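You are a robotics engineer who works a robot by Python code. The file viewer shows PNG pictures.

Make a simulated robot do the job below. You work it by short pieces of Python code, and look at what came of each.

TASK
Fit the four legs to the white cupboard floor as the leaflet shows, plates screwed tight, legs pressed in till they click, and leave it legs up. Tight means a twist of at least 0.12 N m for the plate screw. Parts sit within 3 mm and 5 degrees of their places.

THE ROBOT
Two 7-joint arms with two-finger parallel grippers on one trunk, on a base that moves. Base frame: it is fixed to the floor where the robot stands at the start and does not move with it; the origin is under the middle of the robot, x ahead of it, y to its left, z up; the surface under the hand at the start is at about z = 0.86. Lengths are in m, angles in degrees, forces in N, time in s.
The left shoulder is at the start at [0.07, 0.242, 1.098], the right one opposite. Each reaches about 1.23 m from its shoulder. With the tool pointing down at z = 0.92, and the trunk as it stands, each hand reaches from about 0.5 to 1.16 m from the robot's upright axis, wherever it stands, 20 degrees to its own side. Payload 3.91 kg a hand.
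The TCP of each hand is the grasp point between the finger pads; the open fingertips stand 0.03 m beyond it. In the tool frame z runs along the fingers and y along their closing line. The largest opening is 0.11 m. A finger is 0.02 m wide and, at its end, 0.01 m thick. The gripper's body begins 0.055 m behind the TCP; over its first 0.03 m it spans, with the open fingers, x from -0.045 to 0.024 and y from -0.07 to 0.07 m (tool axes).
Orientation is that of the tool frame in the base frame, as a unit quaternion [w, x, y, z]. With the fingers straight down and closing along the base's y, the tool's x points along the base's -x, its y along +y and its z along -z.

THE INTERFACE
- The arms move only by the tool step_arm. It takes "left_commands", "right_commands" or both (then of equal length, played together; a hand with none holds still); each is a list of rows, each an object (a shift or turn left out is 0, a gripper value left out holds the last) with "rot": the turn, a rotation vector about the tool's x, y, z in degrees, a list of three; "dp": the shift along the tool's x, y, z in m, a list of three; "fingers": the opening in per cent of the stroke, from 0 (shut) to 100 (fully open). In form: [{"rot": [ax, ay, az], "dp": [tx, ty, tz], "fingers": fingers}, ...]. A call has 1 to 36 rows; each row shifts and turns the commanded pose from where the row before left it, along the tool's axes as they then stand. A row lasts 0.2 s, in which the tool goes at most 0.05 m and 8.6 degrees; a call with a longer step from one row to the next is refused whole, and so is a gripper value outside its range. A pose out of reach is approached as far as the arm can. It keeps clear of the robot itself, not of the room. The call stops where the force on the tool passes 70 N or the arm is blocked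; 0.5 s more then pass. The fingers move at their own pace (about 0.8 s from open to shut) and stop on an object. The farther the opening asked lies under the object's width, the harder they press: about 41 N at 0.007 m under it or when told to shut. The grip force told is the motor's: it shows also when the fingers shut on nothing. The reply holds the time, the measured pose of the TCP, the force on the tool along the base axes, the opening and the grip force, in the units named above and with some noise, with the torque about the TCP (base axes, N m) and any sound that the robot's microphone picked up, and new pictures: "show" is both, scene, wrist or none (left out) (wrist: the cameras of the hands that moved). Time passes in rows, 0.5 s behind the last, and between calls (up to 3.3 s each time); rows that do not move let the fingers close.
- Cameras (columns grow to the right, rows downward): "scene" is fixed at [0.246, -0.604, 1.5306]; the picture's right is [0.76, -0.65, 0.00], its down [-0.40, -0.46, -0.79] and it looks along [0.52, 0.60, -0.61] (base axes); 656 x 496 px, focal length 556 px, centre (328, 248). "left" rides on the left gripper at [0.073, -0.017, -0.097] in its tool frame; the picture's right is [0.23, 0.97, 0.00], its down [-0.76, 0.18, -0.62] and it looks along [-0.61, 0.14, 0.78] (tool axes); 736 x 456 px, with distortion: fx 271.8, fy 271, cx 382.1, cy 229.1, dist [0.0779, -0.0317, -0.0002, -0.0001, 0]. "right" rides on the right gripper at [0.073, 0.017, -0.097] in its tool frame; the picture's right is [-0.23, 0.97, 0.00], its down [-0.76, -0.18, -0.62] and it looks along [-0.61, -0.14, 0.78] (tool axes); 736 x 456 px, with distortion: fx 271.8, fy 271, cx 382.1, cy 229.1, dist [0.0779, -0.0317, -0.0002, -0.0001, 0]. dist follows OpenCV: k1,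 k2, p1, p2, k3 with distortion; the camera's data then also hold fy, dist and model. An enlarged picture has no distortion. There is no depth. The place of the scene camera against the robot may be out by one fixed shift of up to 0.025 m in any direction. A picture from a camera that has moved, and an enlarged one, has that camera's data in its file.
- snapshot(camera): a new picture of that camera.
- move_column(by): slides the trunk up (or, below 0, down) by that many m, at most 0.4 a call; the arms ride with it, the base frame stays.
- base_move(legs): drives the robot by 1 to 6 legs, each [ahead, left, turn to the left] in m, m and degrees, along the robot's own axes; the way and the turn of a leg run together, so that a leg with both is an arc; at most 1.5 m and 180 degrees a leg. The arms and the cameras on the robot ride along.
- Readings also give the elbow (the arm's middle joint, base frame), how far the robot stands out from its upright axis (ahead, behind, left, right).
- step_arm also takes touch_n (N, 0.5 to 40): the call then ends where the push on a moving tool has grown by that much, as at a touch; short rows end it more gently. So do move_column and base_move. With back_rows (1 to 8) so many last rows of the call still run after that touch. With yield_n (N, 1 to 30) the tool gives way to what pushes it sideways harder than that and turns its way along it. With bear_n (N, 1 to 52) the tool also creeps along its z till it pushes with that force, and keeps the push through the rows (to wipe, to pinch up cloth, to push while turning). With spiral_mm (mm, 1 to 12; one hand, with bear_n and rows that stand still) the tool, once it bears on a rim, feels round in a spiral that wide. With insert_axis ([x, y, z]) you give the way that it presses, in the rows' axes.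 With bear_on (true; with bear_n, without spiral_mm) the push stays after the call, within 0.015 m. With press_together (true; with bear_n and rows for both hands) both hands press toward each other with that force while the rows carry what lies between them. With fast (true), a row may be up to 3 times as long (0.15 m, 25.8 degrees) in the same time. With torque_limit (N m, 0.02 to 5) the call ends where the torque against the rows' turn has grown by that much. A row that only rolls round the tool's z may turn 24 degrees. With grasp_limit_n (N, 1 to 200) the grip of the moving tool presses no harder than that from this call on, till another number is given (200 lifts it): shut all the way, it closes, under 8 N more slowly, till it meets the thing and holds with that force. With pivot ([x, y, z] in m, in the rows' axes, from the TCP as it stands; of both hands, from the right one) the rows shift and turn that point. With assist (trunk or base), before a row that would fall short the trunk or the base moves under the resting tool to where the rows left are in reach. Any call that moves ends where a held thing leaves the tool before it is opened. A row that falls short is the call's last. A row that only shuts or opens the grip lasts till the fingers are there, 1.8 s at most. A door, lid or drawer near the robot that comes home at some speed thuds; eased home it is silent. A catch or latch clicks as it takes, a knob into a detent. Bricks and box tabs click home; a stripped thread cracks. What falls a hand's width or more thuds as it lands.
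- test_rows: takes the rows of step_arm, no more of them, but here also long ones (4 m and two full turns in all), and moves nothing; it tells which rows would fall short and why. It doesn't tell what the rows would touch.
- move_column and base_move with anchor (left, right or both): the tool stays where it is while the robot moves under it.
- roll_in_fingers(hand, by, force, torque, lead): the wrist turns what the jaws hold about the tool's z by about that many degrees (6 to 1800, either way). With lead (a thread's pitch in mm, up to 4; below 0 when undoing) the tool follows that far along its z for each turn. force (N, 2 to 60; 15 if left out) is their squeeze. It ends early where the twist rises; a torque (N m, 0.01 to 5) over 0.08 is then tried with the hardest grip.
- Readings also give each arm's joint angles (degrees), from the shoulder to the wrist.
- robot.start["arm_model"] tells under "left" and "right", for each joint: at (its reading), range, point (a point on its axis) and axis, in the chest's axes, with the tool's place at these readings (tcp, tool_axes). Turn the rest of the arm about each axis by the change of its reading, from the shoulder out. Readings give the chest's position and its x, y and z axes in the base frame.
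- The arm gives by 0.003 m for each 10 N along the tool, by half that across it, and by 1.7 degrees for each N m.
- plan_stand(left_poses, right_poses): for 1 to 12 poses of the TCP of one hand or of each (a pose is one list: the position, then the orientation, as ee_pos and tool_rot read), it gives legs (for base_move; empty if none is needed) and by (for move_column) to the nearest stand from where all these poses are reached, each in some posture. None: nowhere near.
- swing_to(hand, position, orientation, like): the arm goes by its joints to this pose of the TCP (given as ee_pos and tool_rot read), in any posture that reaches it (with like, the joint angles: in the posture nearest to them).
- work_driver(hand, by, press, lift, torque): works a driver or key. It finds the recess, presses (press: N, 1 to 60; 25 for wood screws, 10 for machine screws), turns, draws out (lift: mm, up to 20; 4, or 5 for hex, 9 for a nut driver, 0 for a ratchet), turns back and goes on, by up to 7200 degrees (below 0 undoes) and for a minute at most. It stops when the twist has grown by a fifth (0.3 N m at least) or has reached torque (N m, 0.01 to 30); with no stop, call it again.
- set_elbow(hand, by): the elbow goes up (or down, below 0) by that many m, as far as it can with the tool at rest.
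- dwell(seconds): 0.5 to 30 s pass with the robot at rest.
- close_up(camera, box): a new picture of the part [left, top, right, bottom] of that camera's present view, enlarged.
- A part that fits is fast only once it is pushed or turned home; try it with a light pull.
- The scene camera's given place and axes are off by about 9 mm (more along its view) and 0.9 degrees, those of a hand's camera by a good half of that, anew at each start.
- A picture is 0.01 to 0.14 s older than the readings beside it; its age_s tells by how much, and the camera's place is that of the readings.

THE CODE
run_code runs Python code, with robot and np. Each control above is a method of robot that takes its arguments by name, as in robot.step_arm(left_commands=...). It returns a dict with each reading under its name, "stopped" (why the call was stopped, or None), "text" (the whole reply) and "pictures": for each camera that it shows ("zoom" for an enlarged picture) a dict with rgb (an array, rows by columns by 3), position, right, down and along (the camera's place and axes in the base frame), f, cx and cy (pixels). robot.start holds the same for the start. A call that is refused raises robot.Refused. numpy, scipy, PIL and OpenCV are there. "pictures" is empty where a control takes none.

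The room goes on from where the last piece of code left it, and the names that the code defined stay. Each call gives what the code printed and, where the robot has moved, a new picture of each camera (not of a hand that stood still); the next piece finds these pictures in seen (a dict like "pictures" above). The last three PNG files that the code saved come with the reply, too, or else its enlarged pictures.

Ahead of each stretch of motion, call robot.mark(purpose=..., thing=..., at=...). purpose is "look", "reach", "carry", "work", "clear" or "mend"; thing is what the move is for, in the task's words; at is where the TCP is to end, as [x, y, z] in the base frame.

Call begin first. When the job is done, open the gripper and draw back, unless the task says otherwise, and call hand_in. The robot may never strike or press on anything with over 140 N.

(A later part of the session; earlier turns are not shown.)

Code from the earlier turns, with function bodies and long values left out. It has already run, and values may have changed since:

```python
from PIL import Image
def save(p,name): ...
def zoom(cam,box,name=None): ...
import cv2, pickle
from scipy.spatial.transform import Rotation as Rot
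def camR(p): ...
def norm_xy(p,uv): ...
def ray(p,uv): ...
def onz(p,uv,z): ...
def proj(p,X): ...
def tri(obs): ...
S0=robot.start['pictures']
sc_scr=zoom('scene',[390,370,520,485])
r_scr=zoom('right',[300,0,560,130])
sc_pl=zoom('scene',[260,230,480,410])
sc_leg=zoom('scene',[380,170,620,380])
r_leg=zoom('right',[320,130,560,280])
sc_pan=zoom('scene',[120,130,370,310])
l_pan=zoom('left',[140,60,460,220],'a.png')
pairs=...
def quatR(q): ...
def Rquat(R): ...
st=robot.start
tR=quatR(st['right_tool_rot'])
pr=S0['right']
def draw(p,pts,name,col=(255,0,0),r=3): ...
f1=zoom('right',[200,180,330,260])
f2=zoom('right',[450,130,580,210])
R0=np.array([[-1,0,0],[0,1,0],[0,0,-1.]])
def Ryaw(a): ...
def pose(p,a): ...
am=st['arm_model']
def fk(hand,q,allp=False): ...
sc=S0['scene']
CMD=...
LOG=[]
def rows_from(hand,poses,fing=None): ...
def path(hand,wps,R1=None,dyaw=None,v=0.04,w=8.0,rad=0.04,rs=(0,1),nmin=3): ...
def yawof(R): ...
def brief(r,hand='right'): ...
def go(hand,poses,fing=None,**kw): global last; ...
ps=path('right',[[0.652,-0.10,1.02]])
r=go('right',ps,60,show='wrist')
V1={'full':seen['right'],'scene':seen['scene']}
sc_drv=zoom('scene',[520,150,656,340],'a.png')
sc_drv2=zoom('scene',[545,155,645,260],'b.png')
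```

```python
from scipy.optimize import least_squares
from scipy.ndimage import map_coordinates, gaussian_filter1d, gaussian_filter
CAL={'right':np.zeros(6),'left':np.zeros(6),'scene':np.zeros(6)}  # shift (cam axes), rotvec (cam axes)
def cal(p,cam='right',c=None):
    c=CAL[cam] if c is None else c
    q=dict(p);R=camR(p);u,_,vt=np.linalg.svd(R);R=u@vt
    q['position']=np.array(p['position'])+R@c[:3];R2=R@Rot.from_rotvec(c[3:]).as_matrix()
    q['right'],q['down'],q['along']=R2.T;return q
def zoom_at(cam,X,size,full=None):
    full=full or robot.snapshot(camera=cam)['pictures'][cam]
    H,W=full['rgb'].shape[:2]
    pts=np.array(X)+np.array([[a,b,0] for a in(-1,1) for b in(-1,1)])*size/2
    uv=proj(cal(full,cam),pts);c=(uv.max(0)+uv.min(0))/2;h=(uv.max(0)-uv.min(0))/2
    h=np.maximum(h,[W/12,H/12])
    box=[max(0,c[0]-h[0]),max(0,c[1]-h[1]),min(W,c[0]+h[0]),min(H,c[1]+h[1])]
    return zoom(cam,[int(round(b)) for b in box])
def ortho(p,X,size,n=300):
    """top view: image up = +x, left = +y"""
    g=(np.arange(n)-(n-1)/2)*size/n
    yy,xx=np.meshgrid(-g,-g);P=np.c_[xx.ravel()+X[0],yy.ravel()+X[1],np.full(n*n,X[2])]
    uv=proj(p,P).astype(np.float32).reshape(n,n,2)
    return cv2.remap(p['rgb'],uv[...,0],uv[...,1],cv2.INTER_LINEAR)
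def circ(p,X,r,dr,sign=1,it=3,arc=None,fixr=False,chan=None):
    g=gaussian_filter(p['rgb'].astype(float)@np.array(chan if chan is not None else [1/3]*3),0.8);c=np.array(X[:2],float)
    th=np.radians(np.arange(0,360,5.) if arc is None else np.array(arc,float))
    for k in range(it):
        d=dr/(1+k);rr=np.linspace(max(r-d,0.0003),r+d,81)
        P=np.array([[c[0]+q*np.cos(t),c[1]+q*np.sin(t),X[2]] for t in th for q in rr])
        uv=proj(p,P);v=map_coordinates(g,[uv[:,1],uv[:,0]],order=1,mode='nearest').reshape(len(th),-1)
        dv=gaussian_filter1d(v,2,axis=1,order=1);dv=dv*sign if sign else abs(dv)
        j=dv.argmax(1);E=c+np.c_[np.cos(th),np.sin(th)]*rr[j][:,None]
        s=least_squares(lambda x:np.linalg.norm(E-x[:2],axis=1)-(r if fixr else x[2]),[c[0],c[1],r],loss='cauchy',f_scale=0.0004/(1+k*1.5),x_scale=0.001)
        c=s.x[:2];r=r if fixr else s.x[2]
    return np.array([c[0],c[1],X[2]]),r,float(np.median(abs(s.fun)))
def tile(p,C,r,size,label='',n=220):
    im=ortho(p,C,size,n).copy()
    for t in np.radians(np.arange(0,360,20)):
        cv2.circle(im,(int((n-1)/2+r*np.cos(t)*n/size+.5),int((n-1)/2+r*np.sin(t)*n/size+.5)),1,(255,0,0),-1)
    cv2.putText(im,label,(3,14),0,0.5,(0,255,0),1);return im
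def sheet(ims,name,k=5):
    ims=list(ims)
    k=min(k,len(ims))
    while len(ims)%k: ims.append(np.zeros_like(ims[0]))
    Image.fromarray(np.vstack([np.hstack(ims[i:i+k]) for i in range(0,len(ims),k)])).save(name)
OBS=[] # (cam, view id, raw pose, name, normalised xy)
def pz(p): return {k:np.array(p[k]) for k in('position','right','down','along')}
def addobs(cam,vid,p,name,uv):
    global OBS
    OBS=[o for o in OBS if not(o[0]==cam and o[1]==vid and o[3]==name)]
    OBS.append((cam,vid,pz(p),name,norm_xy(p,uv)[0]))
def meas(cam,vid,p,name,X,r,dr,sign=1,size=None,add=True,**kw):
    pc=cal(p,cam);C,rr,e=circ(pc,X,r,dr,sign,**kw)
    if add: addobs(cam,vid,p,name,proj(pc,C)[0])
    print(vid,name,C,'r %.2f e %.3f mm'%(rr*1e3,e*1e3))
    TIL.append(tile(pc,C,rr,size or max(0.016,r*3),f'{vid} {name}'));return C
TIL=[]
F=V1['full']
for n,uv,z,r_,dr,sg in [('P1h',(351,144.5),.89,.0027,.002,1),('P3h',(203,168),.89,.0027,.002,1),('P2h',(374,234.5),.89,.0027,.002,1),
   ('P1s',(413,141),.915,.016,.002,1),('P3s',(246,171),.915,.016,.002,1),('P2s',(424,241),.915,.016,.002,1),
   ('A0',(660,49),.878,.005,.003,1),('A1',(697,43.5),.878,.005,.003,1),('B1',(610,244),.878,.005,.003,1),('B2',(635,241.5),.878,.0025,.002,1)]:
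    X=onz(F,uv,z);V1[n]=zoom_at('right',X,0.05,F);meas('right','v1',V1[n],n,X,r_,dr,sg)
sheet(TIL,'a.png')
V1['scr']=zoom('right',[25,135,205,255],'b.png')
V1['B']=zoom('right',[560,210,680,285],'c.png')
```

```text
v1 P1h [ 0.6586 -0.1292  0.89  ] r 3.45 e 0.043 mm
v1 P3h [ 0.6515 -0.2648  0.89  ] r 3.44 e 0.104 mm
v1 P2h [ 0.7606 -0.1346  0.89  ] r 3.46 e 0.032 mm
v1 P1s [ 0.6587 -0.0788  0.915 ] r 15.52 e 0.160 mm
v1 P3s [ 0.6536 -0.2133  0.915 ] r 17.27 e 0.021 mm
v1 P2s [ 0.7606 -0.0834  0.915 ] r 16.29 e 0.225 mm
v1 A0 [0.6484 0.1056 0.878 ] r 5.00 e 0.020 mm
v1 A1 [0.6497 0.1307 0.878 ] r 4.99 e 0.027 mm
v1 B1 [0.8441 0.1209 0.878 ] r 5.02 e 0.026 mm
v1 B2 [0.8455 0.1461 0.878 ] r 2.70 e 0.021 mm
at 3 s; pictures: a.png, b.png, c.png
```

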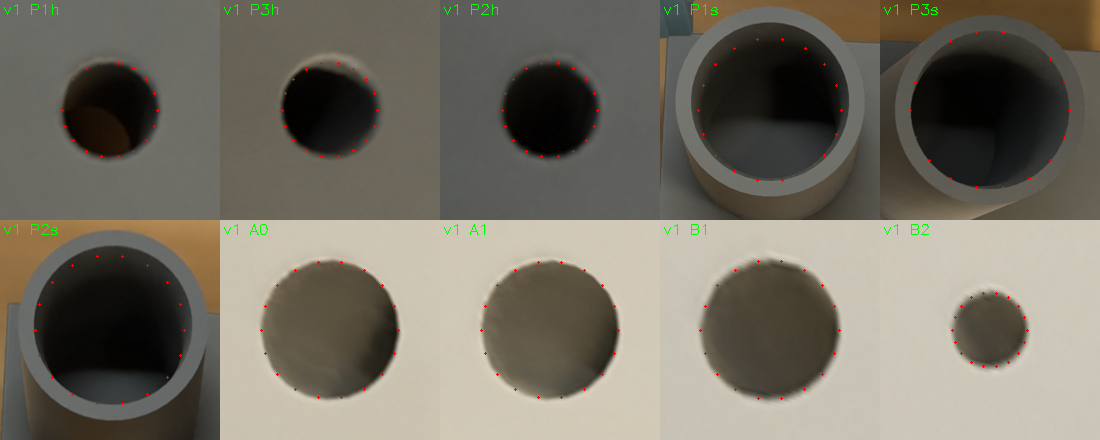

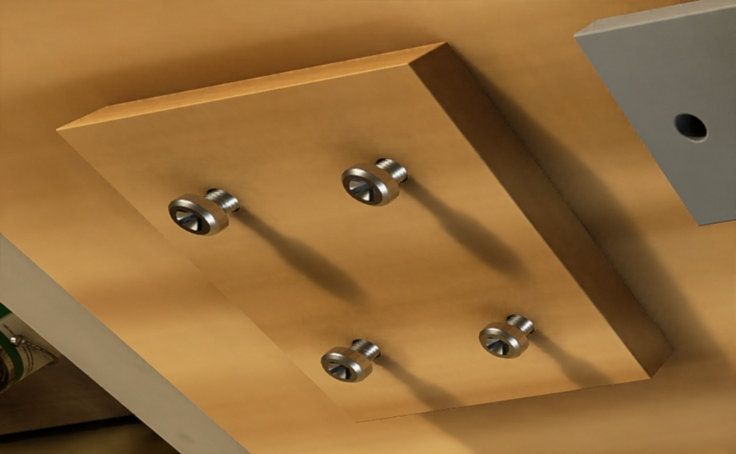

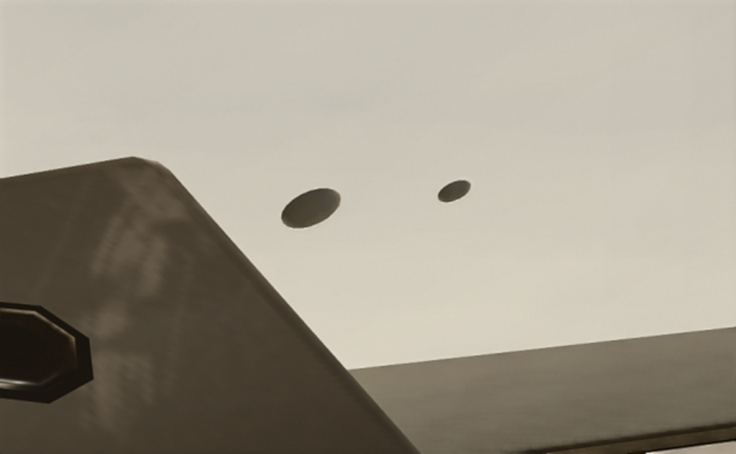

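```python
TIL=[]
def m_uv(cam,vid,p,n,uv,z,r_,dr,sg=1,**kw): return meas(cam,vid,p,n,onz(cal(p,cam),uv,z),r_,dr,sg,**kw)
for n,X in [('P1s',(.6605,-.0788,.915)),('P3s',(.6536,-.2133,.915)),('P2s',(.762,-.0838,.915))]: meas('right','v1',V1[n],n,X,.0172,.0015)
for n,uv in zip(['C0','C1','C2','D0','D1','D2','B2','B1','B0','A2','A1','A0'],[(114,164),(128,177.5),(142,191),(322,89),(337,100.5),(353,112),(485,211),(504,226),(524.5,241),(261,308.5),(279,326),(297,344.5)]):
    m_uv('scene','s',sc_pan,n,uv,.878,.0028 if n[1]=='2' else .0052,.002)
for n,uv in zip(['D0','D1','D2','B2','B1','B0'],[b for a,b in pairs]): m_uv('left','l0',l_pan,n,uv,.878,.0028 if n[1]=='2' else .0052,.002)
for n,uv in [('P1h',(199,251.5)),('P2h',(336.5,173)),('P3h',(364.5,405.5)),('P4h',(506.5,310))]: m_uv('scene','s',sc_pl,n,uv,.89,.0035,.002)
for n,uv in [('P1s',(144.5,172)),('P2s',(282,98)),('P3s',(300.5,313)),('P4s',(443,226))]: m_uv('scene','s',sc_pl,n,uv,.915,.0175,.002)
m_uv('right','v0',r_scr,'P4h',(489.5,263),.89,.0035,.002);m_uv('right','v0',r_scr,'P4s',(631,248),.915,.0172,.002)
m_uv('right','v0',S0['right'],'P2h',(592.5,53.5),.89,.0035,.002);m_uv('right','v0',S0['right'],'P2s',(655,46),.915,.0172,.002)
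sheet(TIL,'a.png',7)
for n,a,b,c in [('S2',(324,121),(279,160),(500,343)),('S4',(449,229),(162,184),(342,367)),('S3',(338,321),(131,34),(193,217)),('S1',(213,207),(260,6),(365,187))]:
    addobs('scene','s',sc_scr,n,a);addobs('right','v0',r_scr,n,b);addobs('right','v1',V1['scr'],n,c)
PT={}
def bundle(cons=(),verbose=True,sp=0.0003,sr=0.0007,use=None):
    global PT,VE
    O=[o for o in OBS if use is None or use(o)]
    names=sorted({o[3] for o in O if sum(1 for q in O if q[3]==o[3])>1});O=[o for o in O if o[3] in names]
    views=sorted({o[1] for o in O if o[0]!='scene'});cams=['right','left','scene']
    X0=[]
    for n in names:
        A=np.zeros((3,3));b=np.zeros(3)
        for o in O:
            if o[3]==n:
                q=cal(o[2],o[0]);d=camR(q)@np.r_[o[4],1];d/=np.linalg.norm(d);M=np.eye(3)-np.outer(d,d);A+=M;b+=M@q['position']
        X0.append(PT.get(n,np.linalg.solve(A+1e-9*np.eye(3),b)))
    ci=np.array([cams.index(o[0]) for o in O]);vi=np.array([views.index(o[1]) if o[0]!='scene' else len(views) for o in O]);ni=np.array([names.index(o[3]) for o in O])
    Rs=np.array([camR(cal(o[2],c=np.zeros(6))) for o in O]);Ps=np.array([o[2]['position'] for o in O]);xy=np.array([o[4] for o in O])
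    sig=np.array([(0.0003 if o[0]=='scene' else 0.0005)*(2 if o[3][0]=='S' else 1) for o in O])
    nv=len(views)
    def un(x): return x[:18].reshape(3,6),np.vstack([x[18:18+6*nv].reshape(-1,6),np.zeros(6)]),x[18+6*nv:].reshape(-1,3)
    def f(x):
        c,v,X=un(x)
        Y=Rot.from_rotvec(-v[vi,3:]).apply(X[ni]-Ps-v[vi,:3]);Y=np.einsum('nij,ni->nj',Rs,Y)-c[ci,:3];Y=Rot.from_rotvec(-c[ci,3:]).apply(Y)
        res=[((Y[:,:2]/Y[:,2:]-xy)/sig[:,None]).ravel(),c[0]/([.003]*3+[.006]*3),c[1]/([.003]*3+[.006]*3),c[2]/([.015]*3+[.012]*3),(v[:-1]/([sp]*3+[sr]*3)).ravel()]
        D=dict(zip(names,X))
        for k in cons: res.append(np.atleast_1d(k(D,c)))
        return np.concatenate(res)
    x0=np.r_[np.concatenate([CAL[c] for c in cams]),np.zeros(6*nv),np.ravel(X0)]
    s=least_squares(f,x0,x_scale=0.001,loss='soft_l1',f_scale=2);c,v,X=un(s.x)
    sd=np.sqrt(np.diag(np.linalg.inv(s.jac.T@s.jac)));sc_,_,sX=un(sd)
    for i,k in enumerate(cams): CAL[k]=c[i].copy();print(k,c[i]*1e3,'+-',sc_[i]*1e3)
    PT.update(dict(zip(names,X)));VE=dict(zip(views,v))
    print('cost',s.cost,'n',len(O))
    e=s.fun[:2*len(O)].reshape(-1,2)
    print('bad',[(o[1],o[3],ee.round(1)) for o,ee in zip(O,e) if np.linalg.norm(ee)>3])
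    if verbose:
        for k in views: print(k,(VE[k]*1e3).round(2))
        for n,a,b in zip(names,X,sX): print(n,a,(b*1e3).round(1))
def c_panel(D,c):
    z=np.array([D[k] for k in D if k[0] in 'ABCD' and k[1] in '012'])[:,2];return (z-z.mean())/0.0001
def c_flat(D,c):
    o=[]
    for ks in (['P1h','P2h','P3h','P4h'],['P1s','P2s','P3s','P4s'],['S1','S2','S3','S4']):
        z=np.array([D[k][2] for k in ks if k in D]);o+=list((z-z.mean())/0.0002)
    return o
bundle([c_panel,c_flat])
for a,b in [('A0','A2'),('A0','C0'),('A0','B0'),('P1s','P1h'),('P2s','P2h'),('P3s','P3h'),('P4s','P4h'),('S1','S2'),('S1','S3')]:
    d=PT[a]-PT[b];print(a,b,np.linalg.norm(d[:2]),np.degrees(np.arctan2(d[1],d[0])))
```

```text
v1 P1s [ 0.6605 -0.0789  0.915 ] r 17.26 e 0.022 mm
v1 P3s [ 0.6536 -0.2133  0.915 ] r 17.27 e 0.019 mm
v1 P2s [ 0.7616 -0.0841  0.915 ] r 17.28 e 0.026 mm
s C0 [0.6625 0.4363 0.878 ] r 5.09 e 0.213 mm
s C1 [0.6612 0.4096 0.878 ] r 5.09 e 0.275 mm
s C2 [0.6598 0.3832 0.878 ] r 2.26 e 0.255 mm
s D0 [0.8697 0.4305 0.878 ] r 4.96 e 0.225 mm
s D1 [0.868  0.4036 0.878 ] r 4.74 e 0.285 mm
s D2 [0.8665 0.3768 0.878 ] r 2.50 e 0.294 mm
s B2 [0.8546 0.1746 0.878 ] r 2.22 e 0.231 mm
s B1 [0.8531 0.1481 0.878 ] r 5.04 e 0.135 mm
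s B0 [0.8514 0.1214 0.878 ] r 4.91 e 0.239 mm
s A2 [0.6479 0.1821 0.878 ] r 2.49 e 0.195 mm
s A1 [0.6464 0.1552 0.878 ] r 4.99 e 0.191 mm
s A0 [0.6449 0.1287 0.878 ] r 5.01 e 0.210 mm
l0 D0 [0.8706 0.3999 0.878 ] r 4.99 e 0.087 mm
l0 D1 [0.8691 0.3741 0.878 ] r 4.98 e 0.082 mm
l0 D2 [0.8676 0.3486 0.878 ] r 2.60 e 0.113 mm
l0 B2 [0.8565 0.1563 0.878 ] r 2.66 e 0.082 mm
l0 B1 [0.855  0.1309 0.878 ] r 5.01 e 0.079 mm
l0 B0 [0.8535 0.1056 0.878 ] r 5.00 e 0.099 mm
s P1h [ 0.6553 -0.1194  0.89  ] r 3.50 e 0.117 mm
s P2h [ 0.7634 -0.1235  0.89  ] r 3.46 e 0.124 mm
s P3h [ 0.6476 -0.2621  0.89  ] r 3.50 e 0.068 mm
s P4h [ 0.7556 -0.2666  0.89  ] r 3.52 e 0.081 mm
s P1s [ 0.6577 -0.0666  0.915 ] r 18.23 e 0.126 mm
s P2s [ 0.7659 -0.0704  0.915 ] r 18.28 e 0.183 mm
s P3s [ 0.6499 -0.2095  0.915 ] r 18.24 e 0.096 mm
s P4s [ 0.758  -0.2137  0.915 ] r 18.29 e 0.118 mm
v0 P4h [ 0.7573 -0.2807  0.89  ] r 3.43 e 0.060 mm
v0 P4s [ 0.7597 -0.2304  0.915 ] r 17.43 e 0.051 mm
v0 P2h [ 0.7641 -0.1444  0.89  ] r 2.88 e 0.273 mm
v0 P2s [ 0.7664 -0.0946  0.915 ] r 17.28 e 0.219 mm
right [-0.3253  1.435   1.2319  6.6691  1.2934  4.6503] +- [2.4459 2.4675 2.3716 2.6155 1.9053 1.6196]
left [ 1.3928 -1.4394 -1.7754  3.2818 -0.3726  2.5305] +- [2.4928 2.5067 2.4372 5.4854 4.8399 2.8589]
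scene [ 16.1993   1.587   16.3652 -11.797   -2.8746  10.8879] +- [3.3192 3.0905 2.9145 1.8877 2.2652 2.3629]
cost 10.839884755126263 n 48
bad []
l0 [-0.02  0.01  0.    0.01  0.05 -0.03]
v0 [-0.03  0.1   0.22  0.53 -0.08  0.03]
v1 [ 0.04 -0.1  -0.22 -0.45  0.14 -0.07]
A0 [0.652  0.1131 0.8689] [2.5 2.5 2.4]
A1 [0.6536 0.1392 0.8689] [2.5 2.5 2.4]
B0 [0.8527 0.1016 0.8689] [2.6 2.5 2.4]
B1 [0.8543 0.1275 0.8689] [2.6 2.5 2.4]
B2 [0.8558 0.1536 0.8689] [2.6 2.5 2.4]
D0 [0.8709 0.4031 0.8689] [2.7 2.8 2.4]
D1 [0.8693 0.3767 0.8689] [2.7 2.7 2.4]
D2 [0.8677 0.3505 0.8689] [2.7 2.6 2.4]
P1h [ 0.6619 -0.1308  0.8803] [2.5 2.4 2.5]
P1s [ 0.6649 -0.0787  0.9047] [2.5 2.4 2.5]
P2h [ 0.7672 -0.1367  0.8803] [2.6 2.4 2.5]
P2s [ 0.7701 -0.0845  0.9048] [2.5 2.4 2.5]
P3h [ 0.654  -0.2712  0.8803] [2.6 2.5 2.5]
P3s [ 0.6571 -0.2191  0.9047] [2.5 2.4 2.5]
P4h [ 0.7595 -0.2769  0.8803] [2.6 2.4 2.5]
P4s [ 0.7626 -0.2248  0.9047] [2.6 2.4 2.5]
S1 [ 0.6495 -0.3594  0.8822] [2.7 2.5 2.5]
S2 [ 0.6994 -0.3619  0.8822] [2.7 2.5 2.5]
S3 [ 0.6465 -0.4094  0.8822] [2.7 2.5 2.5]
S4 [ 0.6964 -0.412   0.8822] [2.7 2.5 2.5]
Traceback (most recent call last):
  File "code12", line 59, in <module>
    d=PT[a]-PT[b];print(a,b,np.linalg.norm(d[:2]),np.degrees(np.arctan2(d[1],d[0])))
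            ~~^^^
KeyError: 'A2'
at 3 s; pictures: a.png
```

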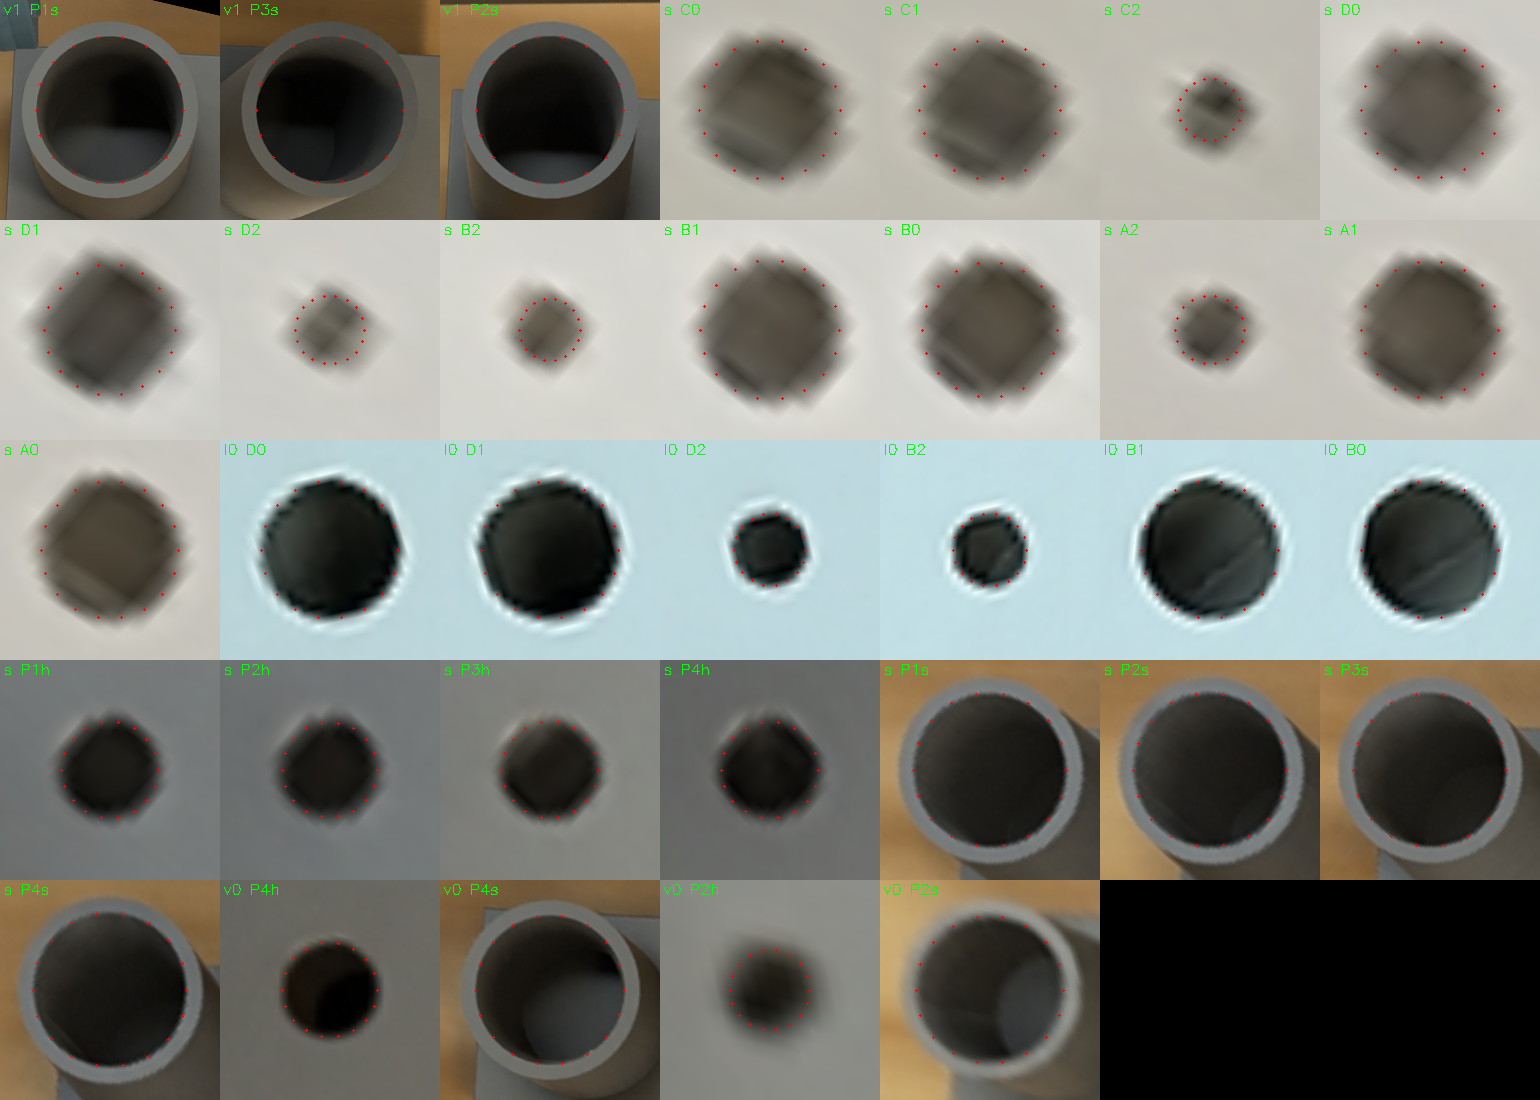

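```python
f4=zoom('right',[250,170,372,246],'a.png'); f5=zoom('right',[400,140,522,216],'b.png')
def crop(p,c,h=40,k=6):
    im=np.pad(p['rgb'],((h,h),(h,h),(0,0)))[c[1]:c[1]+2*h,c[0]:c[0]+2*h]
    im=cv2.resize((255*(im/255.)**0.6).astype(np.uint8),None,fx=k,fy=k,interpolation=cv2.INTER_CUBIC)
    for i in range(0,2*h,10):
        cv2.putText(im,str(c[0]-h+i),(i*k+k//2,12),0,.4,(0,255,0));cv2.putText(im,str(c[1]-h+i),(0,i*k+k//2),0,.4,(0,255,0))
        for j in range(0,2*h,10): cv2.circle(im,(i*k+k//2,j*k+k//2),1,(0,255,0),-1)
    return im
sheet([crop(f1,(430,80)),crop(f1,(510,220)),crop(f2,(190,100)),crop(f2,(190,290))],'c.png',2)
```

```text
at 3 s; pictures: a.png, b.png, c.png
```

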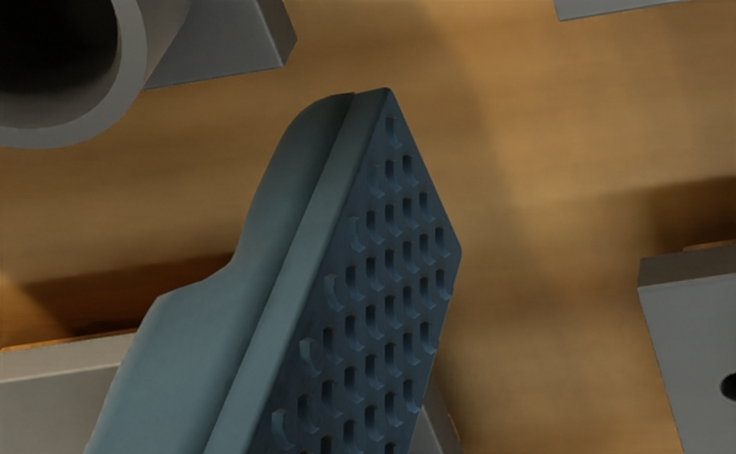

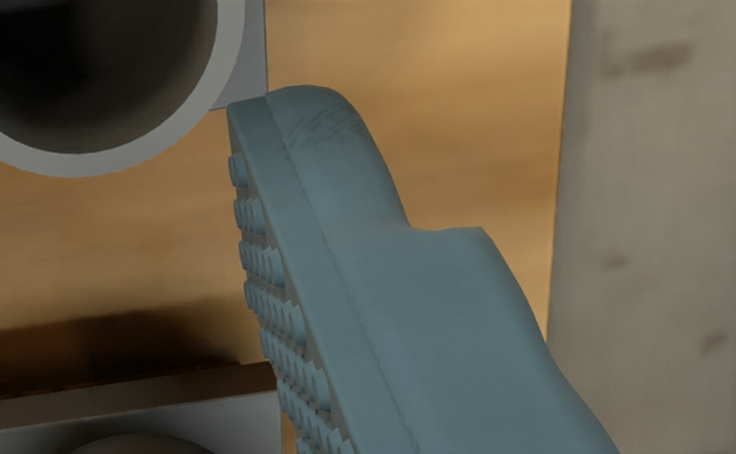

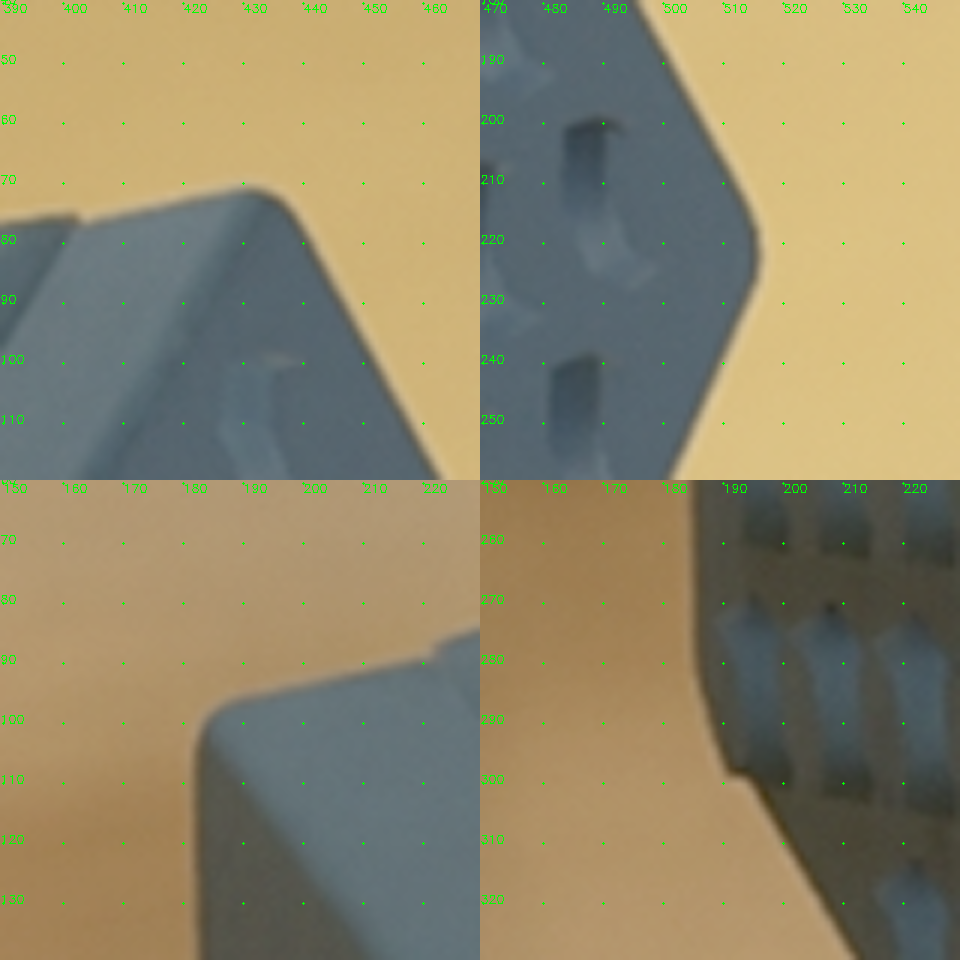

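```python
al=np.array([-0.6071,-0.1416,0.7819])
Rct=Rot.from_matrix(np.array([tR.T@camR(pr),quatR(last['right_tool_rot']).T@camR(V1['full'])])).mean().as_matrix();print(Rct)
pct=np.array([0.073,0.017,-0.097])
FO=[(f1,(434.5,69.5),1,-1,.11),(f1,(517.5,221.5),-1,-1,.11),(f2,(182,98),1,1,.11),(f2,(185.5,286),-1,1,.11),(f4,(390,86.5),1,-1,.066),(f4,(462.5,251),-1,-1,.066),(f5,(226,104),1,1,.066)]
FXY=np.array([norm_xy(p,uv)[0] for p,uv,*_ in FO])
def finger_pts(c):
    o=pct+Rct@c[:3];d=np.c_[FXY,np.ones(len(FXY))]@(Rct@Rot.from_rotvec(c[3:]).as_matrix()).T
    return o+d*((0.03-o[2])/d[:,2:])
print(finger_pts(CAL['right'])*1e3)
print(finger_pts(np.zeros(6))*1e3)
```

```text
[[-0.2268 -0.7613 -0.6074]
 [ 0.9739 -0.1772 -0.1415]
 [ 0.0001 -0.6236  0.7817]]
[[ 11.1252 -54.0669  30.    ]
 [ -7.114  -53.99    30.    ]
 [ 11.3164  50.6545  30.    ]
 [ -6.9008  50.7064  30.    ]
 [ 11.0553 -33.29    30.    ]
 [ -7.0111 -33.2245  30.    ]
 [ 11.2549  29.9251  30.    ]]
[[ 11.604  -54.2632  30.    ]
 [ -6.8122 -54.191   30.    ]
 [ 12.3615  50.9552  30.    ]
 [ -5.9507  51.0864  30.    ]
 [ 11.6462 -33.3135  30.    ]
 [ -6.5795 -33.2361  30.    ]
 [ 12.1883  30.2013  30.    ]]
at 3 s; pictures: none, as the robot has not moved
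```

```python
sx=np.array([o[2] for o in FO]);sy=np.array([o[3] for o in FO]);ww=np.array([o[4] for o in FO])
def c_fing(D,c):
    P=finger_pts(c[0]);a=P[:,0]*sx;b=P[:,1]*sy-ww/2
    return np.r_[(a-a.mean())/0.0001,(b-b.mean())/0.00005]
CONS=[c_panel,c_flat,c_fing]
bundle(CONS);print(finger_pts(CAL['right'])*1e3, pct+Rct@CAL['right'][:3])
for o in OBS:
    if o[3] not in PT and o[0]=='scene':
        q=cal(o[2],'scene');d=camR(q)@np.r_[o[4],1];PT[o[3]]=q['position']+d*(PT['A0'][2]-q['position'][2])/d[2]
def da(a,b): d=PT[a]-PT[b];return round(np.linalg.norm(d[:2]),4),round(np.degrees(np.arctan2(d[1],d[0])),2)
for a,b in [('A0','A2'),('A0','C0'),('A0','B0'),('B0','D0'),('P1s','P1h'),('P2s','P2h'),('P3s','P3h'),('P4s','P4h'),('S1','S2'),('S1','S3')]: print(a,b,da(a,b))
cs=lambda p:cal(p,'scene')
print('block bottom',onz(cs(sc_drv),(585,475),.86))
for z in(.92,.93,.94): print(onz(cs(sc_drv),(616,400),z),onz(cs(sc_drv),(340,243),z),onz(cs(sc_drv2),(266,444),z))
for z in(1.06,1.08,1.1): print(onz(cs(sc_drv2),(389,70),z))
print(tri([(cs(sc_leg),(374,195)),(cal(r_leg),(482,281))]))
print(robot.plan_stand(right_poses=[pose([.665,-.079,.92],0),pose([.652,.113,.92],180),pose([.87,.4,.92],0),pose([.87,.35,1.13],0),pose([1.04,-.31,1.2],0),pose([.65,-.41,1.1],0)])['text'])
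```

```text
right [ 2.0723  4.2265 -6.2264  7.3365 -0.1646  5.9819] +- [0.2209 0.3277 0.2826 2.0931 1.3186 0.6659]
left [ 3.2759  1.2228 -7.3541  0.8407 -0.1421  3.103 ] +- [2.1917 1.9934 2.0363 4.8818 4.6411 2.4131]
scene [ 11.4202  -5.677   12.536  -12.7133  -1.0083  11.8835] +- [1.9888 1.6804 1.3953 1.8299 2.1107 1.7194]
cost 17.946703179420016 n 48
bad []
l0 [-0.03  0.02  0.04  0.02  0.02 -0.03]
v0 [-0.17  0.09  0.2   0.47  0.21  0.19]
v1 [ 0.19 -0.11 -0.25 -0.57 -0.03 -0.  ]
A0 [0.6506 0.1159 0.8762] [0.5 0.9 1.1]
A1 [0.6522 0.142  0.8762] [0.5 1.  1.1]
B0 [0.8513 0.104  0.8762] [1.1 1.  1.1]
B1 [0.8529 0.1299 0.8762] [1.1 1.  1.1]
B2 [0.8544 0.1559 0.8762] [1.1 1.1 1.1]
D0 [0.8697 0.4048 0.8762] [1.2 1.7 1.1]
D1 [0.8681 0.3784 0.8762] [1.2 1.6 1.1]
D2 [0.8664 0.3523 0.8762] [1.2 1.5 1.1]
P1h [ 0.66   -0.1282  0.8879] [0.5 0.3 0.7]
P1s [ 0.6631 -0.076   0.9123] [0.4 0.4 0.7]
P2h [ 0.7651 -0.1342  0.8879] [0.6 0.4 0.7]
P2s [ 0.7682 -0.082   0.9123] [0.6 0.4 0.7]
P3h [ 0.6518 -0.2684  0.8879] [0.5 0.4 0.7]
P3s [ 0.655  -0.2163  0.9123] [0.4 0.4 0.7]
P4h [ 0.7572 -0.2744  0.8879] [0.6 0.4 0.7]
P4s [ 0.7605 -0.2223  0.9123] [0.6 0.4 0.7]
S1 [ 0.6471 -0.3566  0.8899] [0.6 0.5 0.7]
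S2 [ 0.697  -0.3591  0.8899] [0.6 0.5 0.7]
S3 [ 0.644  -0.4066  0.8899] [0.6 0.5 0.7]
S4 [ 0.694  -0.4092  0.8899] [0.6 0.5 0.7]
[[  9.6601 -55.4909  30.    ]
 [ -9.6535 -55.4393  30.    ]
 [  9.6546  55.4436  30.    ]
 [ -9.6332  55.4573  30.    ]
 [  9.5448 -33.4793  30.    ]
 [ -9.5853 -33.4417  30.    ]
 [  9.6306  33.4866  30.    ]] [ 0.0731  0.0192 -0.1045]
A0 A2 (np.float64(0.0524), np.float64(-93.52))
A0 C0 (np.float64(0.3015), np.float64(-93.54))
A0 B0 (np.float64(0.201), np.float64(176.61))
B0 D0 (np.float64(0.3014), np.float64(-93.51))
P1s P1h (np.float64(0.0522), np.float64(86.6))
P2s P2h (np.float64(0.0523), np.float64(86.62))
P3s P3h (np.float64(0.0522), np.float64(86.49))
P4s P4h (np.float64(0.0522), np.float64(86.43))
S1 S2 (np.float64(0.05), np.float64(177.06))
S1 S3 (np.float64(0.0501), np.float64(86.48))
block bottom [ 1.0278 -0.4533  0.86  ]
[ 1.0309 -0.4505  0.92  ] [ 1.0422 -0.2575  0.92  ] [ 1.077  -0.3113  0.92  ]
[ 1.0183 -0.453   0.93  ] [ 1.0293 -0.2632  0.93  ] [ 1.0636 -0.316   0.93  ]
[ 1.0057 -0.4555  0.94  ] [ 1.0165 -0.2689  0.94  ] [ 1.0502 -0.3208  0.94  ]
[ 1.1088 -0.2987  1.06  ]
[ 1.0726 -0.3116  1.08  ]
[ 1.0364 -0.3246  1.1   ]
(array([ 0.8989, -0.3019,  1.0029]), [0.0001, 0.0001])
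legs: [[0.15, 0.075, 0.0], [0.0, 0.0, 15.0]]
by: 0.1
at 3 s; pictures: scene
```

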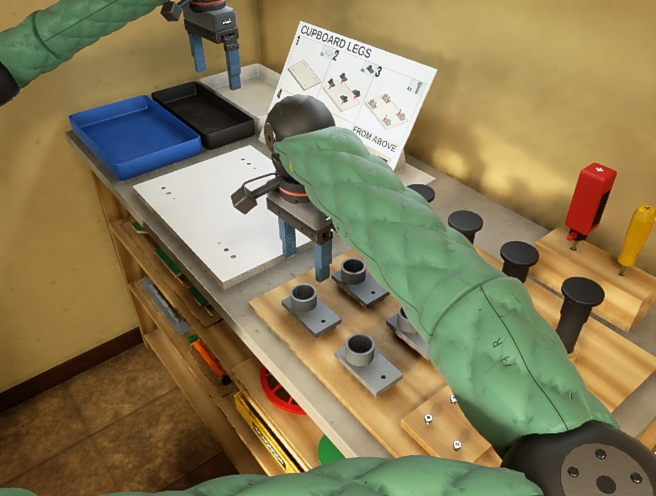

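```python
for n,uv,z in [('wall',(0,412),0),('wall',(140,343),0),('bench',(66,131),.86),('bench',(230,315),.86),('bench',(370,490),.86),('leaf',(259,140),.86),('leaf',(377,210),.86),('leaftop',(300,21),1.14),('leaftop',(437,69),1.14)]:
    print(n,onz(cs(sc),uv,z))
def tcp_cam(p):
    R=camR(cal(p,c=np.zeros(6)))@Rct.T;return np.array(p['position'])-R@pct,R
robot.mark(purpose='reach',thing='first plate (stand from which floor, parts and driver are all in reach)',at=[0.652,-0.10,1.02])
r=robot.move_column(by=0.12,anchor='right');brief(r)
r=robot.base_move(legs=[[0.15,0,0]],anchor='right');brief(r);print(r['text'])
F=robot.snapshot(camera='right')['pictures']['right'];print(tcp_cam(F))
```

```text
wall [0.1647 0.9202 0.    ]
wall [0.6408 0.891  0.    ]
bench [0.6236 0.8697 0.86  ]
bench [0.57   0.0074 0.86  ]
bench [ 0.5311 -0.3654  0.86  ]
leaf [0.9721 0.4836 0.86  ]
leaf [0.9724 0.0605 0.86  ]
leaftop [1.0854 0.4389 1.14  ]
leaftop [1.0862 0.0338 1.14  ]
t 5.8 stop: None | pos [0.65, -0.1017, 1.0205] cmd [ 0.652 -0.1    1.02 ] yaw -0.00 z [-0.004  0.    -1.   ] F [-0.1, -0.1, -0.1] T [-0.05, 0.0, 0.0] w 0.0657 g 0.0 
  q [92.0, 42.6, -92.5, 120.0, -89.7, 88.1, -102.7] elbow [0.495, -0.5821, 1.2323]
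t 13.9 stop: stopped in leg 1: the robot was blocked (the scanner: something stands in an arm's way); the commanded pose is now the measured one | pos [0.6532, -0.1007, 1.0217] cmd [ 0.652 -0.1    1.02 ] yaw 0.11 z [-0.004 -0.    -1.   ] F [0.6, -0.7, 0.0] T [0.04, 0.03, 0.02] w 0.0657 g 0.1 
  q [92.3, 45.5, -92.4, 135.1, -89.7, 88.3, -90.4] elbow [0.6046, -0.6013, 1.2301]
  >> the left wrist leant on something, up to 25 N
  >> stops so far: 1
  >> stopped in leg 1: the robot was blocked (the scanner: something stands in an arm's way); the commanded pose is now the measured one
t: 13.9
left_ee_pos: [0.9089, 0.3198, 1.2685]
left_tool_rot: [-0.001, -0.001, 1.0, 0.0]
left_force: [-0.9, 1.2, 0.8]
left_wrist_torque: [0.01, 0.01, 0.01]
left_width: 0.11
left_grip_force: 0.0
left_joint angles: [92.5, 49.3, -65.9, 96.6, 94.7, -115.5, 48.7]
left_elbow: [0.5761, 0.6269, 1.245]
right_ee_pos: [0.6532, -0.1007, 1.0217]
right_tool_rot: [-0.002, -0.001, 1.0, 0.0]
right_force: [0.6, -0.7, 0.0]
right_wrist_torque: [0.04, 0.03, 0.02]
right_width: 0.0657
right_grip_force: 0.1
right_joint angles: [92.3, 45.5, -92.4, 135.1, -89.7, 88.3, -90.4]
right_elbow: [0.6046, -0.6013, 1.2301]
the left wrist leant on something, up to 25 N
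trunk travel left (down, up): [-0.661, 0.279]
robot x, y, heading: [0.1284, 0.0014, 0.2]
stands out: [0.849, 0.27, 0.728, 0.68]
chest position: [0.1382, 0.0017, 1.2144]
chest axes: [[1.0, 0.0012, -0.0084], [-0.0012, 1.0, -0.0014], [0.0084, 0.0015, 1.0]]
stops so far: 1
stopped in leg 1: the robot was blocked (the scanner: something stands in an arm's way); the commanded pose is now the measured one
(array([ 0.6528, -0.1006,  1.0218]), array([[-1.    , -0.0016, -0.0037],
       [-0.0016,  1.    , -0.0001],
       [ 0.0037, -0.0001, -1.    ]]))
at 14 s; pictures: scene, left
```

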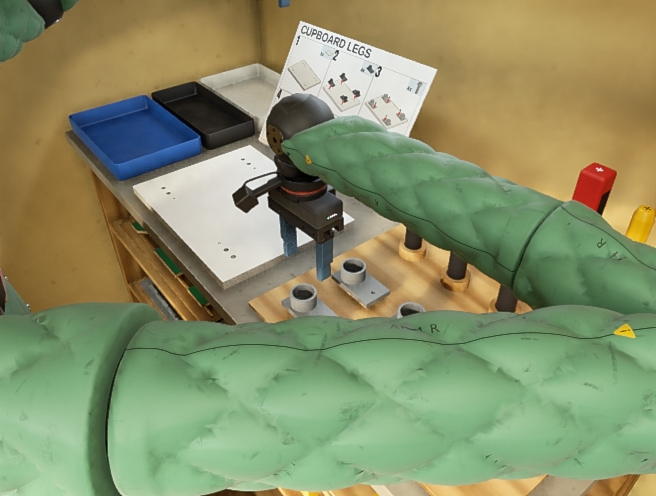

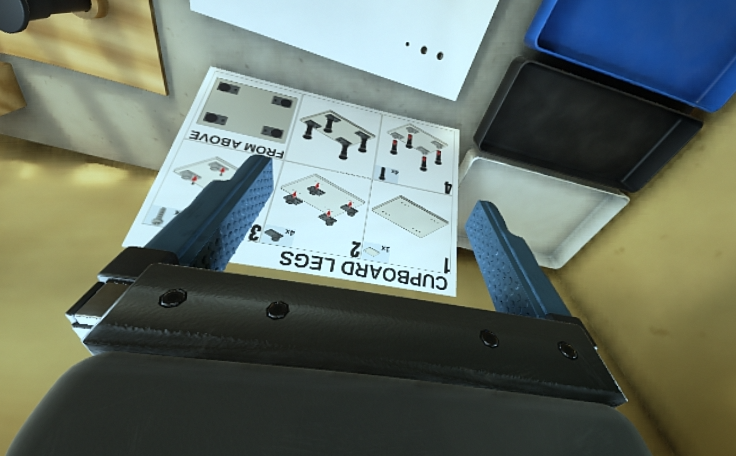

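```python
B1=r
def chest(r): return np.array(r['chest position']),np.array(r['chest axes']).T
def fkw(hand,q,r):
    c,A=chest(r);p,R,P=fk(hand,q,True);return c+A@p,A@R,[c+A@x for x in P]
def simik(hand,q0,poses,r,W=np.ones(7)):
    q=np.array(q0,float);lo,hi=np.array(am[hand]['range']).T;out=[]
    for pt,Rt in poses:
        for it in range(30):
            p,R,P=fkw(hand,q,r);e=np.r_[pt-p,Rot.from_matrix(Rt@R.T).as_rotvec()]
            if np.linalg.norm(e)<1e-4:break
            J=np.zeros((6,7))
            for i in range(7):
                d=q.copy();d[i]+=.1;p2,R2,_=fkw(hand,d,r);J[:,i]=np.r_[p2-p,Rot.from_matrix(R2@R.T).as_rotvec()]/.1
            w=W.copy()
            for k in range(2):
                dq=w*(J.T@np.linalg.solve((J*w)@J.T+1e-9*np.eye(6),e));w=w*~(((q+dq>hi)&(dq>0))|((q+dq<lo)&(dq<0)))
            q=np.clip(q+dq*min(1,5/abs(dq).max()),lo-.5,hi+.5)
        out.append((q.copy(),P[3],P[5],np.linalg.norm(e)))
    return out
o=simik('right',st['right_joint angles'],ps,st);print(o[-1]);print(LOG[0][3]['right_joint angles'],LOG[0][3]['right_elbow'],LOG[0][3]['chest position'])
print(fkw('left',B1['left_joint angles'],B1))
L1=seen['left']
a=zoom('left',[0,230,200,456],'a.png');b=zoom('left',[520,200,736,456],'b.png');c=zoom('left',[110,60,470,300]);Image.fromarray(c['rgb'][::-1,::-1]).save('c.png')
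```

```text
(array([  89.4255,   40.5436,  -76.5104,  116.6152,  -84.4308,  101.9024, -103.41  ]), array([ 0.5029, -0.5658,  1.1035]), array([ 0.652, -0.1  ,  1.21 ]), np.float64(2.5322057780599295e-07))
[99.4, 42.2, -87.1, 118.3, -79.8, 94.6, -103.3] [0.4861, -0.5818, 1.1688] [0.0102, 0.0007, 1.0975]
(array([0.899 , 0.3208, 1.2756]), array([[-1.    , -0.0021,  0.0059],
       [-0.0021,  1.    , -0.0002],
       [-0.0059, -0.0001, -1.    ]]), [array([0.1975, 0.1582, 1.2149]), array([0.1974, 0.2449, 1.2148]), array([0.3029, 0.368 , 1.2193]), array([0.5741, 0.6333, 1.2461]), array([0.696 , 0.5506, 1.3183]), array([0.8979, 0.3209, 1.4657]), array([0.8982, 0.3209, 1.4107])])
at 14 s; pictures: a.png, b.png, c.png
```

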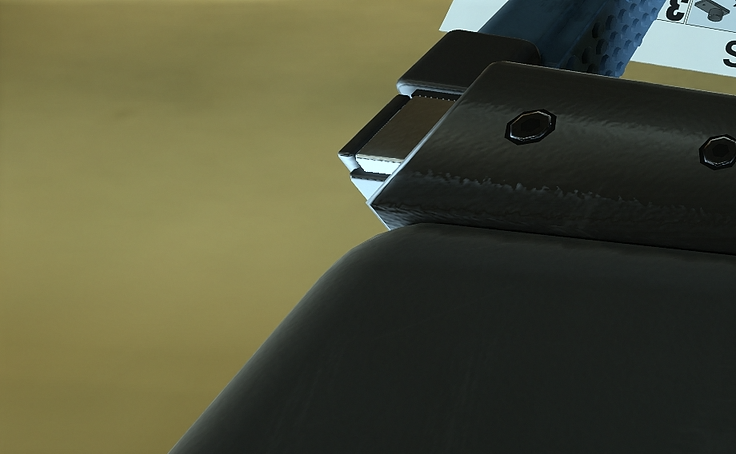

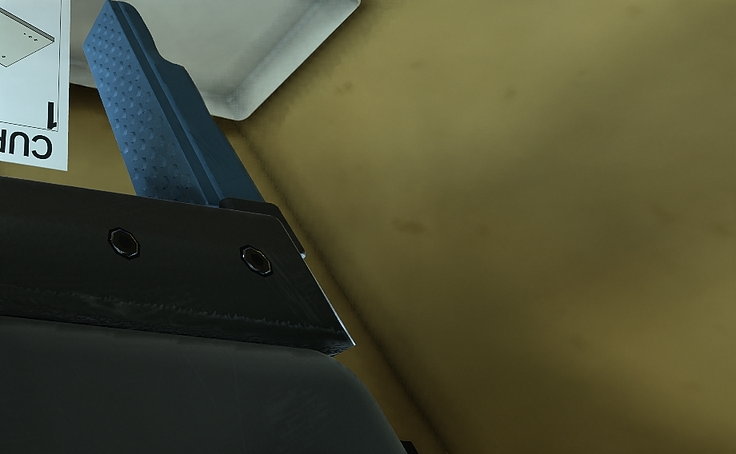

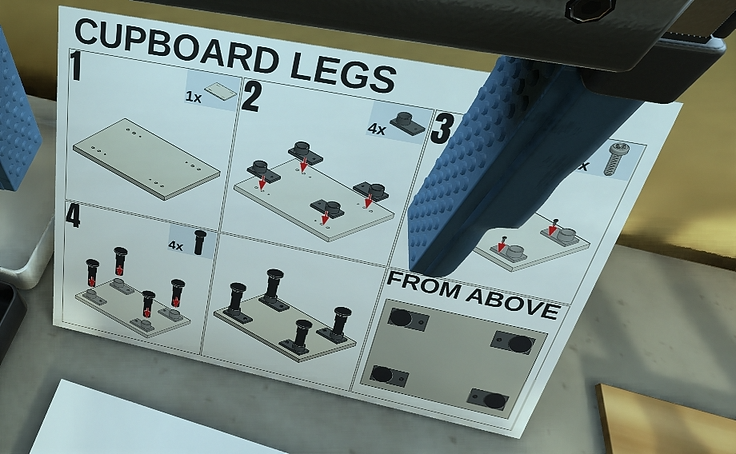

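```python
mask=np.zeros((456,736),np.uint8)
for pl in ([(0,456),(15,425),(60,365),(90,352),(65,315),(110,275),(150,262),(590,322),(625,400),(665,456)],[(100,270),(140,245),(205,185),(255,152),(275,160),(272,195),(220,272)],[(462,228),(480,198),(500,203),(580,325),(495,315)]): cv2.fillPoly(mask,[np.array(pl)],1)
RctL=quatR(B1['left_tool_rot']).T@camR(L1);pctL=np.array([.073,-.017,-.097])
def lcam(p,R):
    q={k:v for k,v in L1.items() if k!='rgb'};q['position']=p+R@pctL;q['right'],q['down'],q['along']=(R@RctL).T;return q
def vis(q,X):
    X=np.array(X);Y=(X-q['position'])@camR(q);ok=(Y[:,2]>0)&(np.linalg.norm(Y[:,:2],axis=1)<1.6*Y[:,2]);uv=proj(q,X)
    return np.array([bool(k and 5<u<731 and 5<v<451 and not mask[int(v),int(u)]) for k,(u,v) in zip(ok,uv)])
shelf=[(x,y,z) for x in(.95,1.15) for y in(-.4,-.3,0) for z in(1.35,1.45)]
holes=[PT[k]+[0,0,dz] for k in('A0','A2','B0','B2','C0','C2','D0','D2') for dz in(0,.1)]
best=[]
for wr in ([.8,.62,1.3],[.72,.62,1.35]):
  for yw in range(-150,40,10):
    for pt in range(0,80,10):
        for rl in range(-90,100,15):
            R=Rot.from_euler('ZY',[yw,-pt],degrees=True).as_matrix()@R0@Rot.from_euler('z',rl,degrees=True).as_matrix()
            p=np.array(wr)+R[:,2]*.19;q=lcam(p,R)
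            if p[1]<0.58: continue
            a,b=vis(q,shelf).mean(),vis(q,holes).mean();ang=np.degrees(Rot.from_matrix(R@R0.T).magnitude())
            best.append((round(a*1.5+b-ang/300,2),round(a,2),round(b,2),round(ang),wr,yw,pt,rl,p.round(2)))
best.sort(key=lambda x:-x[0])
for b in best[:25]: print(b)
```

```text
(np.float64(0.86), np.float64(0.0), np.float64(0.94), 22, [0.72, 0.62, 1.35], -110, 10, -90, array([0.71, 0.59, 1.16]))
(np.float64(0.85), np.float64(0.0), np.float64(0.94), 27, [0.72, 0.62, 1.35], -70, 10, -45, array([0.73, 0.59, 1.16]))
(np.float64(0.81), np.float64(0.0), np.float64(0.88), 18, [0.72, 0.62, 1.35], -90, 10, -75, array([0.72, 0.59, 1.16]))
(np.float64(0.8), np.float64(0.0), np.float64(0.88), 22, [0.72, 0.62, 1.35], -80, 10, -60, array([0.73, 0.59, 1.16]))
(np.float64(0.77), np.float64(0.0), np.float64(0.81), 14, [0.72, 0.62, 1.35], -100, 10, -90, array([0.71, 0.59, 1.16]))
(np.float64(0.72), np.float64(0.0), np.float64(0.81), 27, [0.72, 0.62, 1.35], -100, 10, -75, array([0.71, 0.59, 1.16]))
(np.float64(0.72), np.float64(0.0), np.float64(0.88), 46, [0.72, 0.62, 1.35], -90, 10, -45, array([0.72, 0.59, 1.16]))
(np.float64(0.71), np.float64(0.0), np.float64(0.88), 51, [0.8, 0.62, 1.3], -110, 10, -60, array([0.79, 0.59, 1.11]))
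(np.float64(0.71), np.float64(0.0), np.float64(0.88), 51, [0.72, 0.62, 1.35], -80, 10, -30, array([0.73, 0.59, 1.16]))
(np.float64(0.71), np.float64(0.0), np.float64(0.81), 32, [0.72, 0.62, 1.35], -60, 10, -30, array([0.74, 0.59, 1.16]))
(np.float64(0.69), np.float64(0.0), np.float64(0.88), 56, [0.8, 0.62, 1.3], -100, 10, -45, array([0.79, 0.59, 1.11]))
(np.float64(0.69), np.float64(0.0), np.float64(0.88), 56, [0.72, 0.62, 1.35], -70, 10, -15, array([0.73, 0.59, 1.16]))
(np.float64(0.69), np.float64(0.0), np.float64(0.88), 56, [0.72, 0.62, 1.35], -40, 10, 15, array([0.75, 0.6 , 1.16]))
(np.float64(0.69), np.float64(0.0), np.float64(0.88), 56, [0.72, 0.62, 1.35], -10, 10, 45, array([0.75, 0.61, 1.16]))
(np.float64(0.68), np.float64(0.0), np.float64(0.81), 41, [0.72, 0.62, 1.35], -100, 10, -60, array([0.71, 0.59, 1.16]))
(np.float64(0.67), np.float64(0.0), np.float64(0.88), 61, [0.8, 0.62, 1.3], -90, 10, -30, array([0.8 , 0.59, 1.11]))
(np.float64(0.67), np.float64(0.0), np.float64(0.88), 61, [0.8, 0.62, 1.3], -60, 10, 0, array([0.82, 0.59, 1.11]))
(np.float64(0.67), np.float64(0.0), np.float64(0.88), 63, [0.72, 0.62, 1.35], -30, 20, 30, array([0.78, 0.59, 1.17]))
(np.float64(0.66), np.float64(0.0), np.float64(0.88), 66, [0.8, 0.62, 1.3], -50, 10, 15, array([0.82, 0.59, 1.11]))
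(np.float64(0.66), np.float64(0.0), np.float64(0.81), 46, [0.72, 0.62, 1.35], -120, 10, -75, array([0.7 , 0.59, 1.16]))
(np.float64(0.65), np.float64(0.0), np.float64(0.75), 30, [0.72, 0.62, 1.35], -120, 0, -90, array([0.72, 0.62, 1.16]))
(np.float64(0.65), np.float64(0.0), np.float64(0.75), 30, [0.72, 0.62, 1.35], -90, 0, -60, array([0.72, 0.62, 1.16]))
(np.float64(0.65), np.float64(0.0), np.float64(0.75), 30, [0.72, 0.62, 1.35], -60, 0, -30, array([0.72, 0.62, 1.16]))
(np.float64(0.65), np.float64(0.0), np.float64(0.75), 30, [0.72, 0.62, 1.35], -30, 0, 0, array([0.72, 0.62, 1.16]))
(np.float64(0.65), np.float64(0.0), np.float64(0.88), 68, [0.72, 0.62, 1.35], -20, 20, 45, array([0.78, 0.6 , 1.17]))
at 14 s; pictures: none, as the robot has not moved
```

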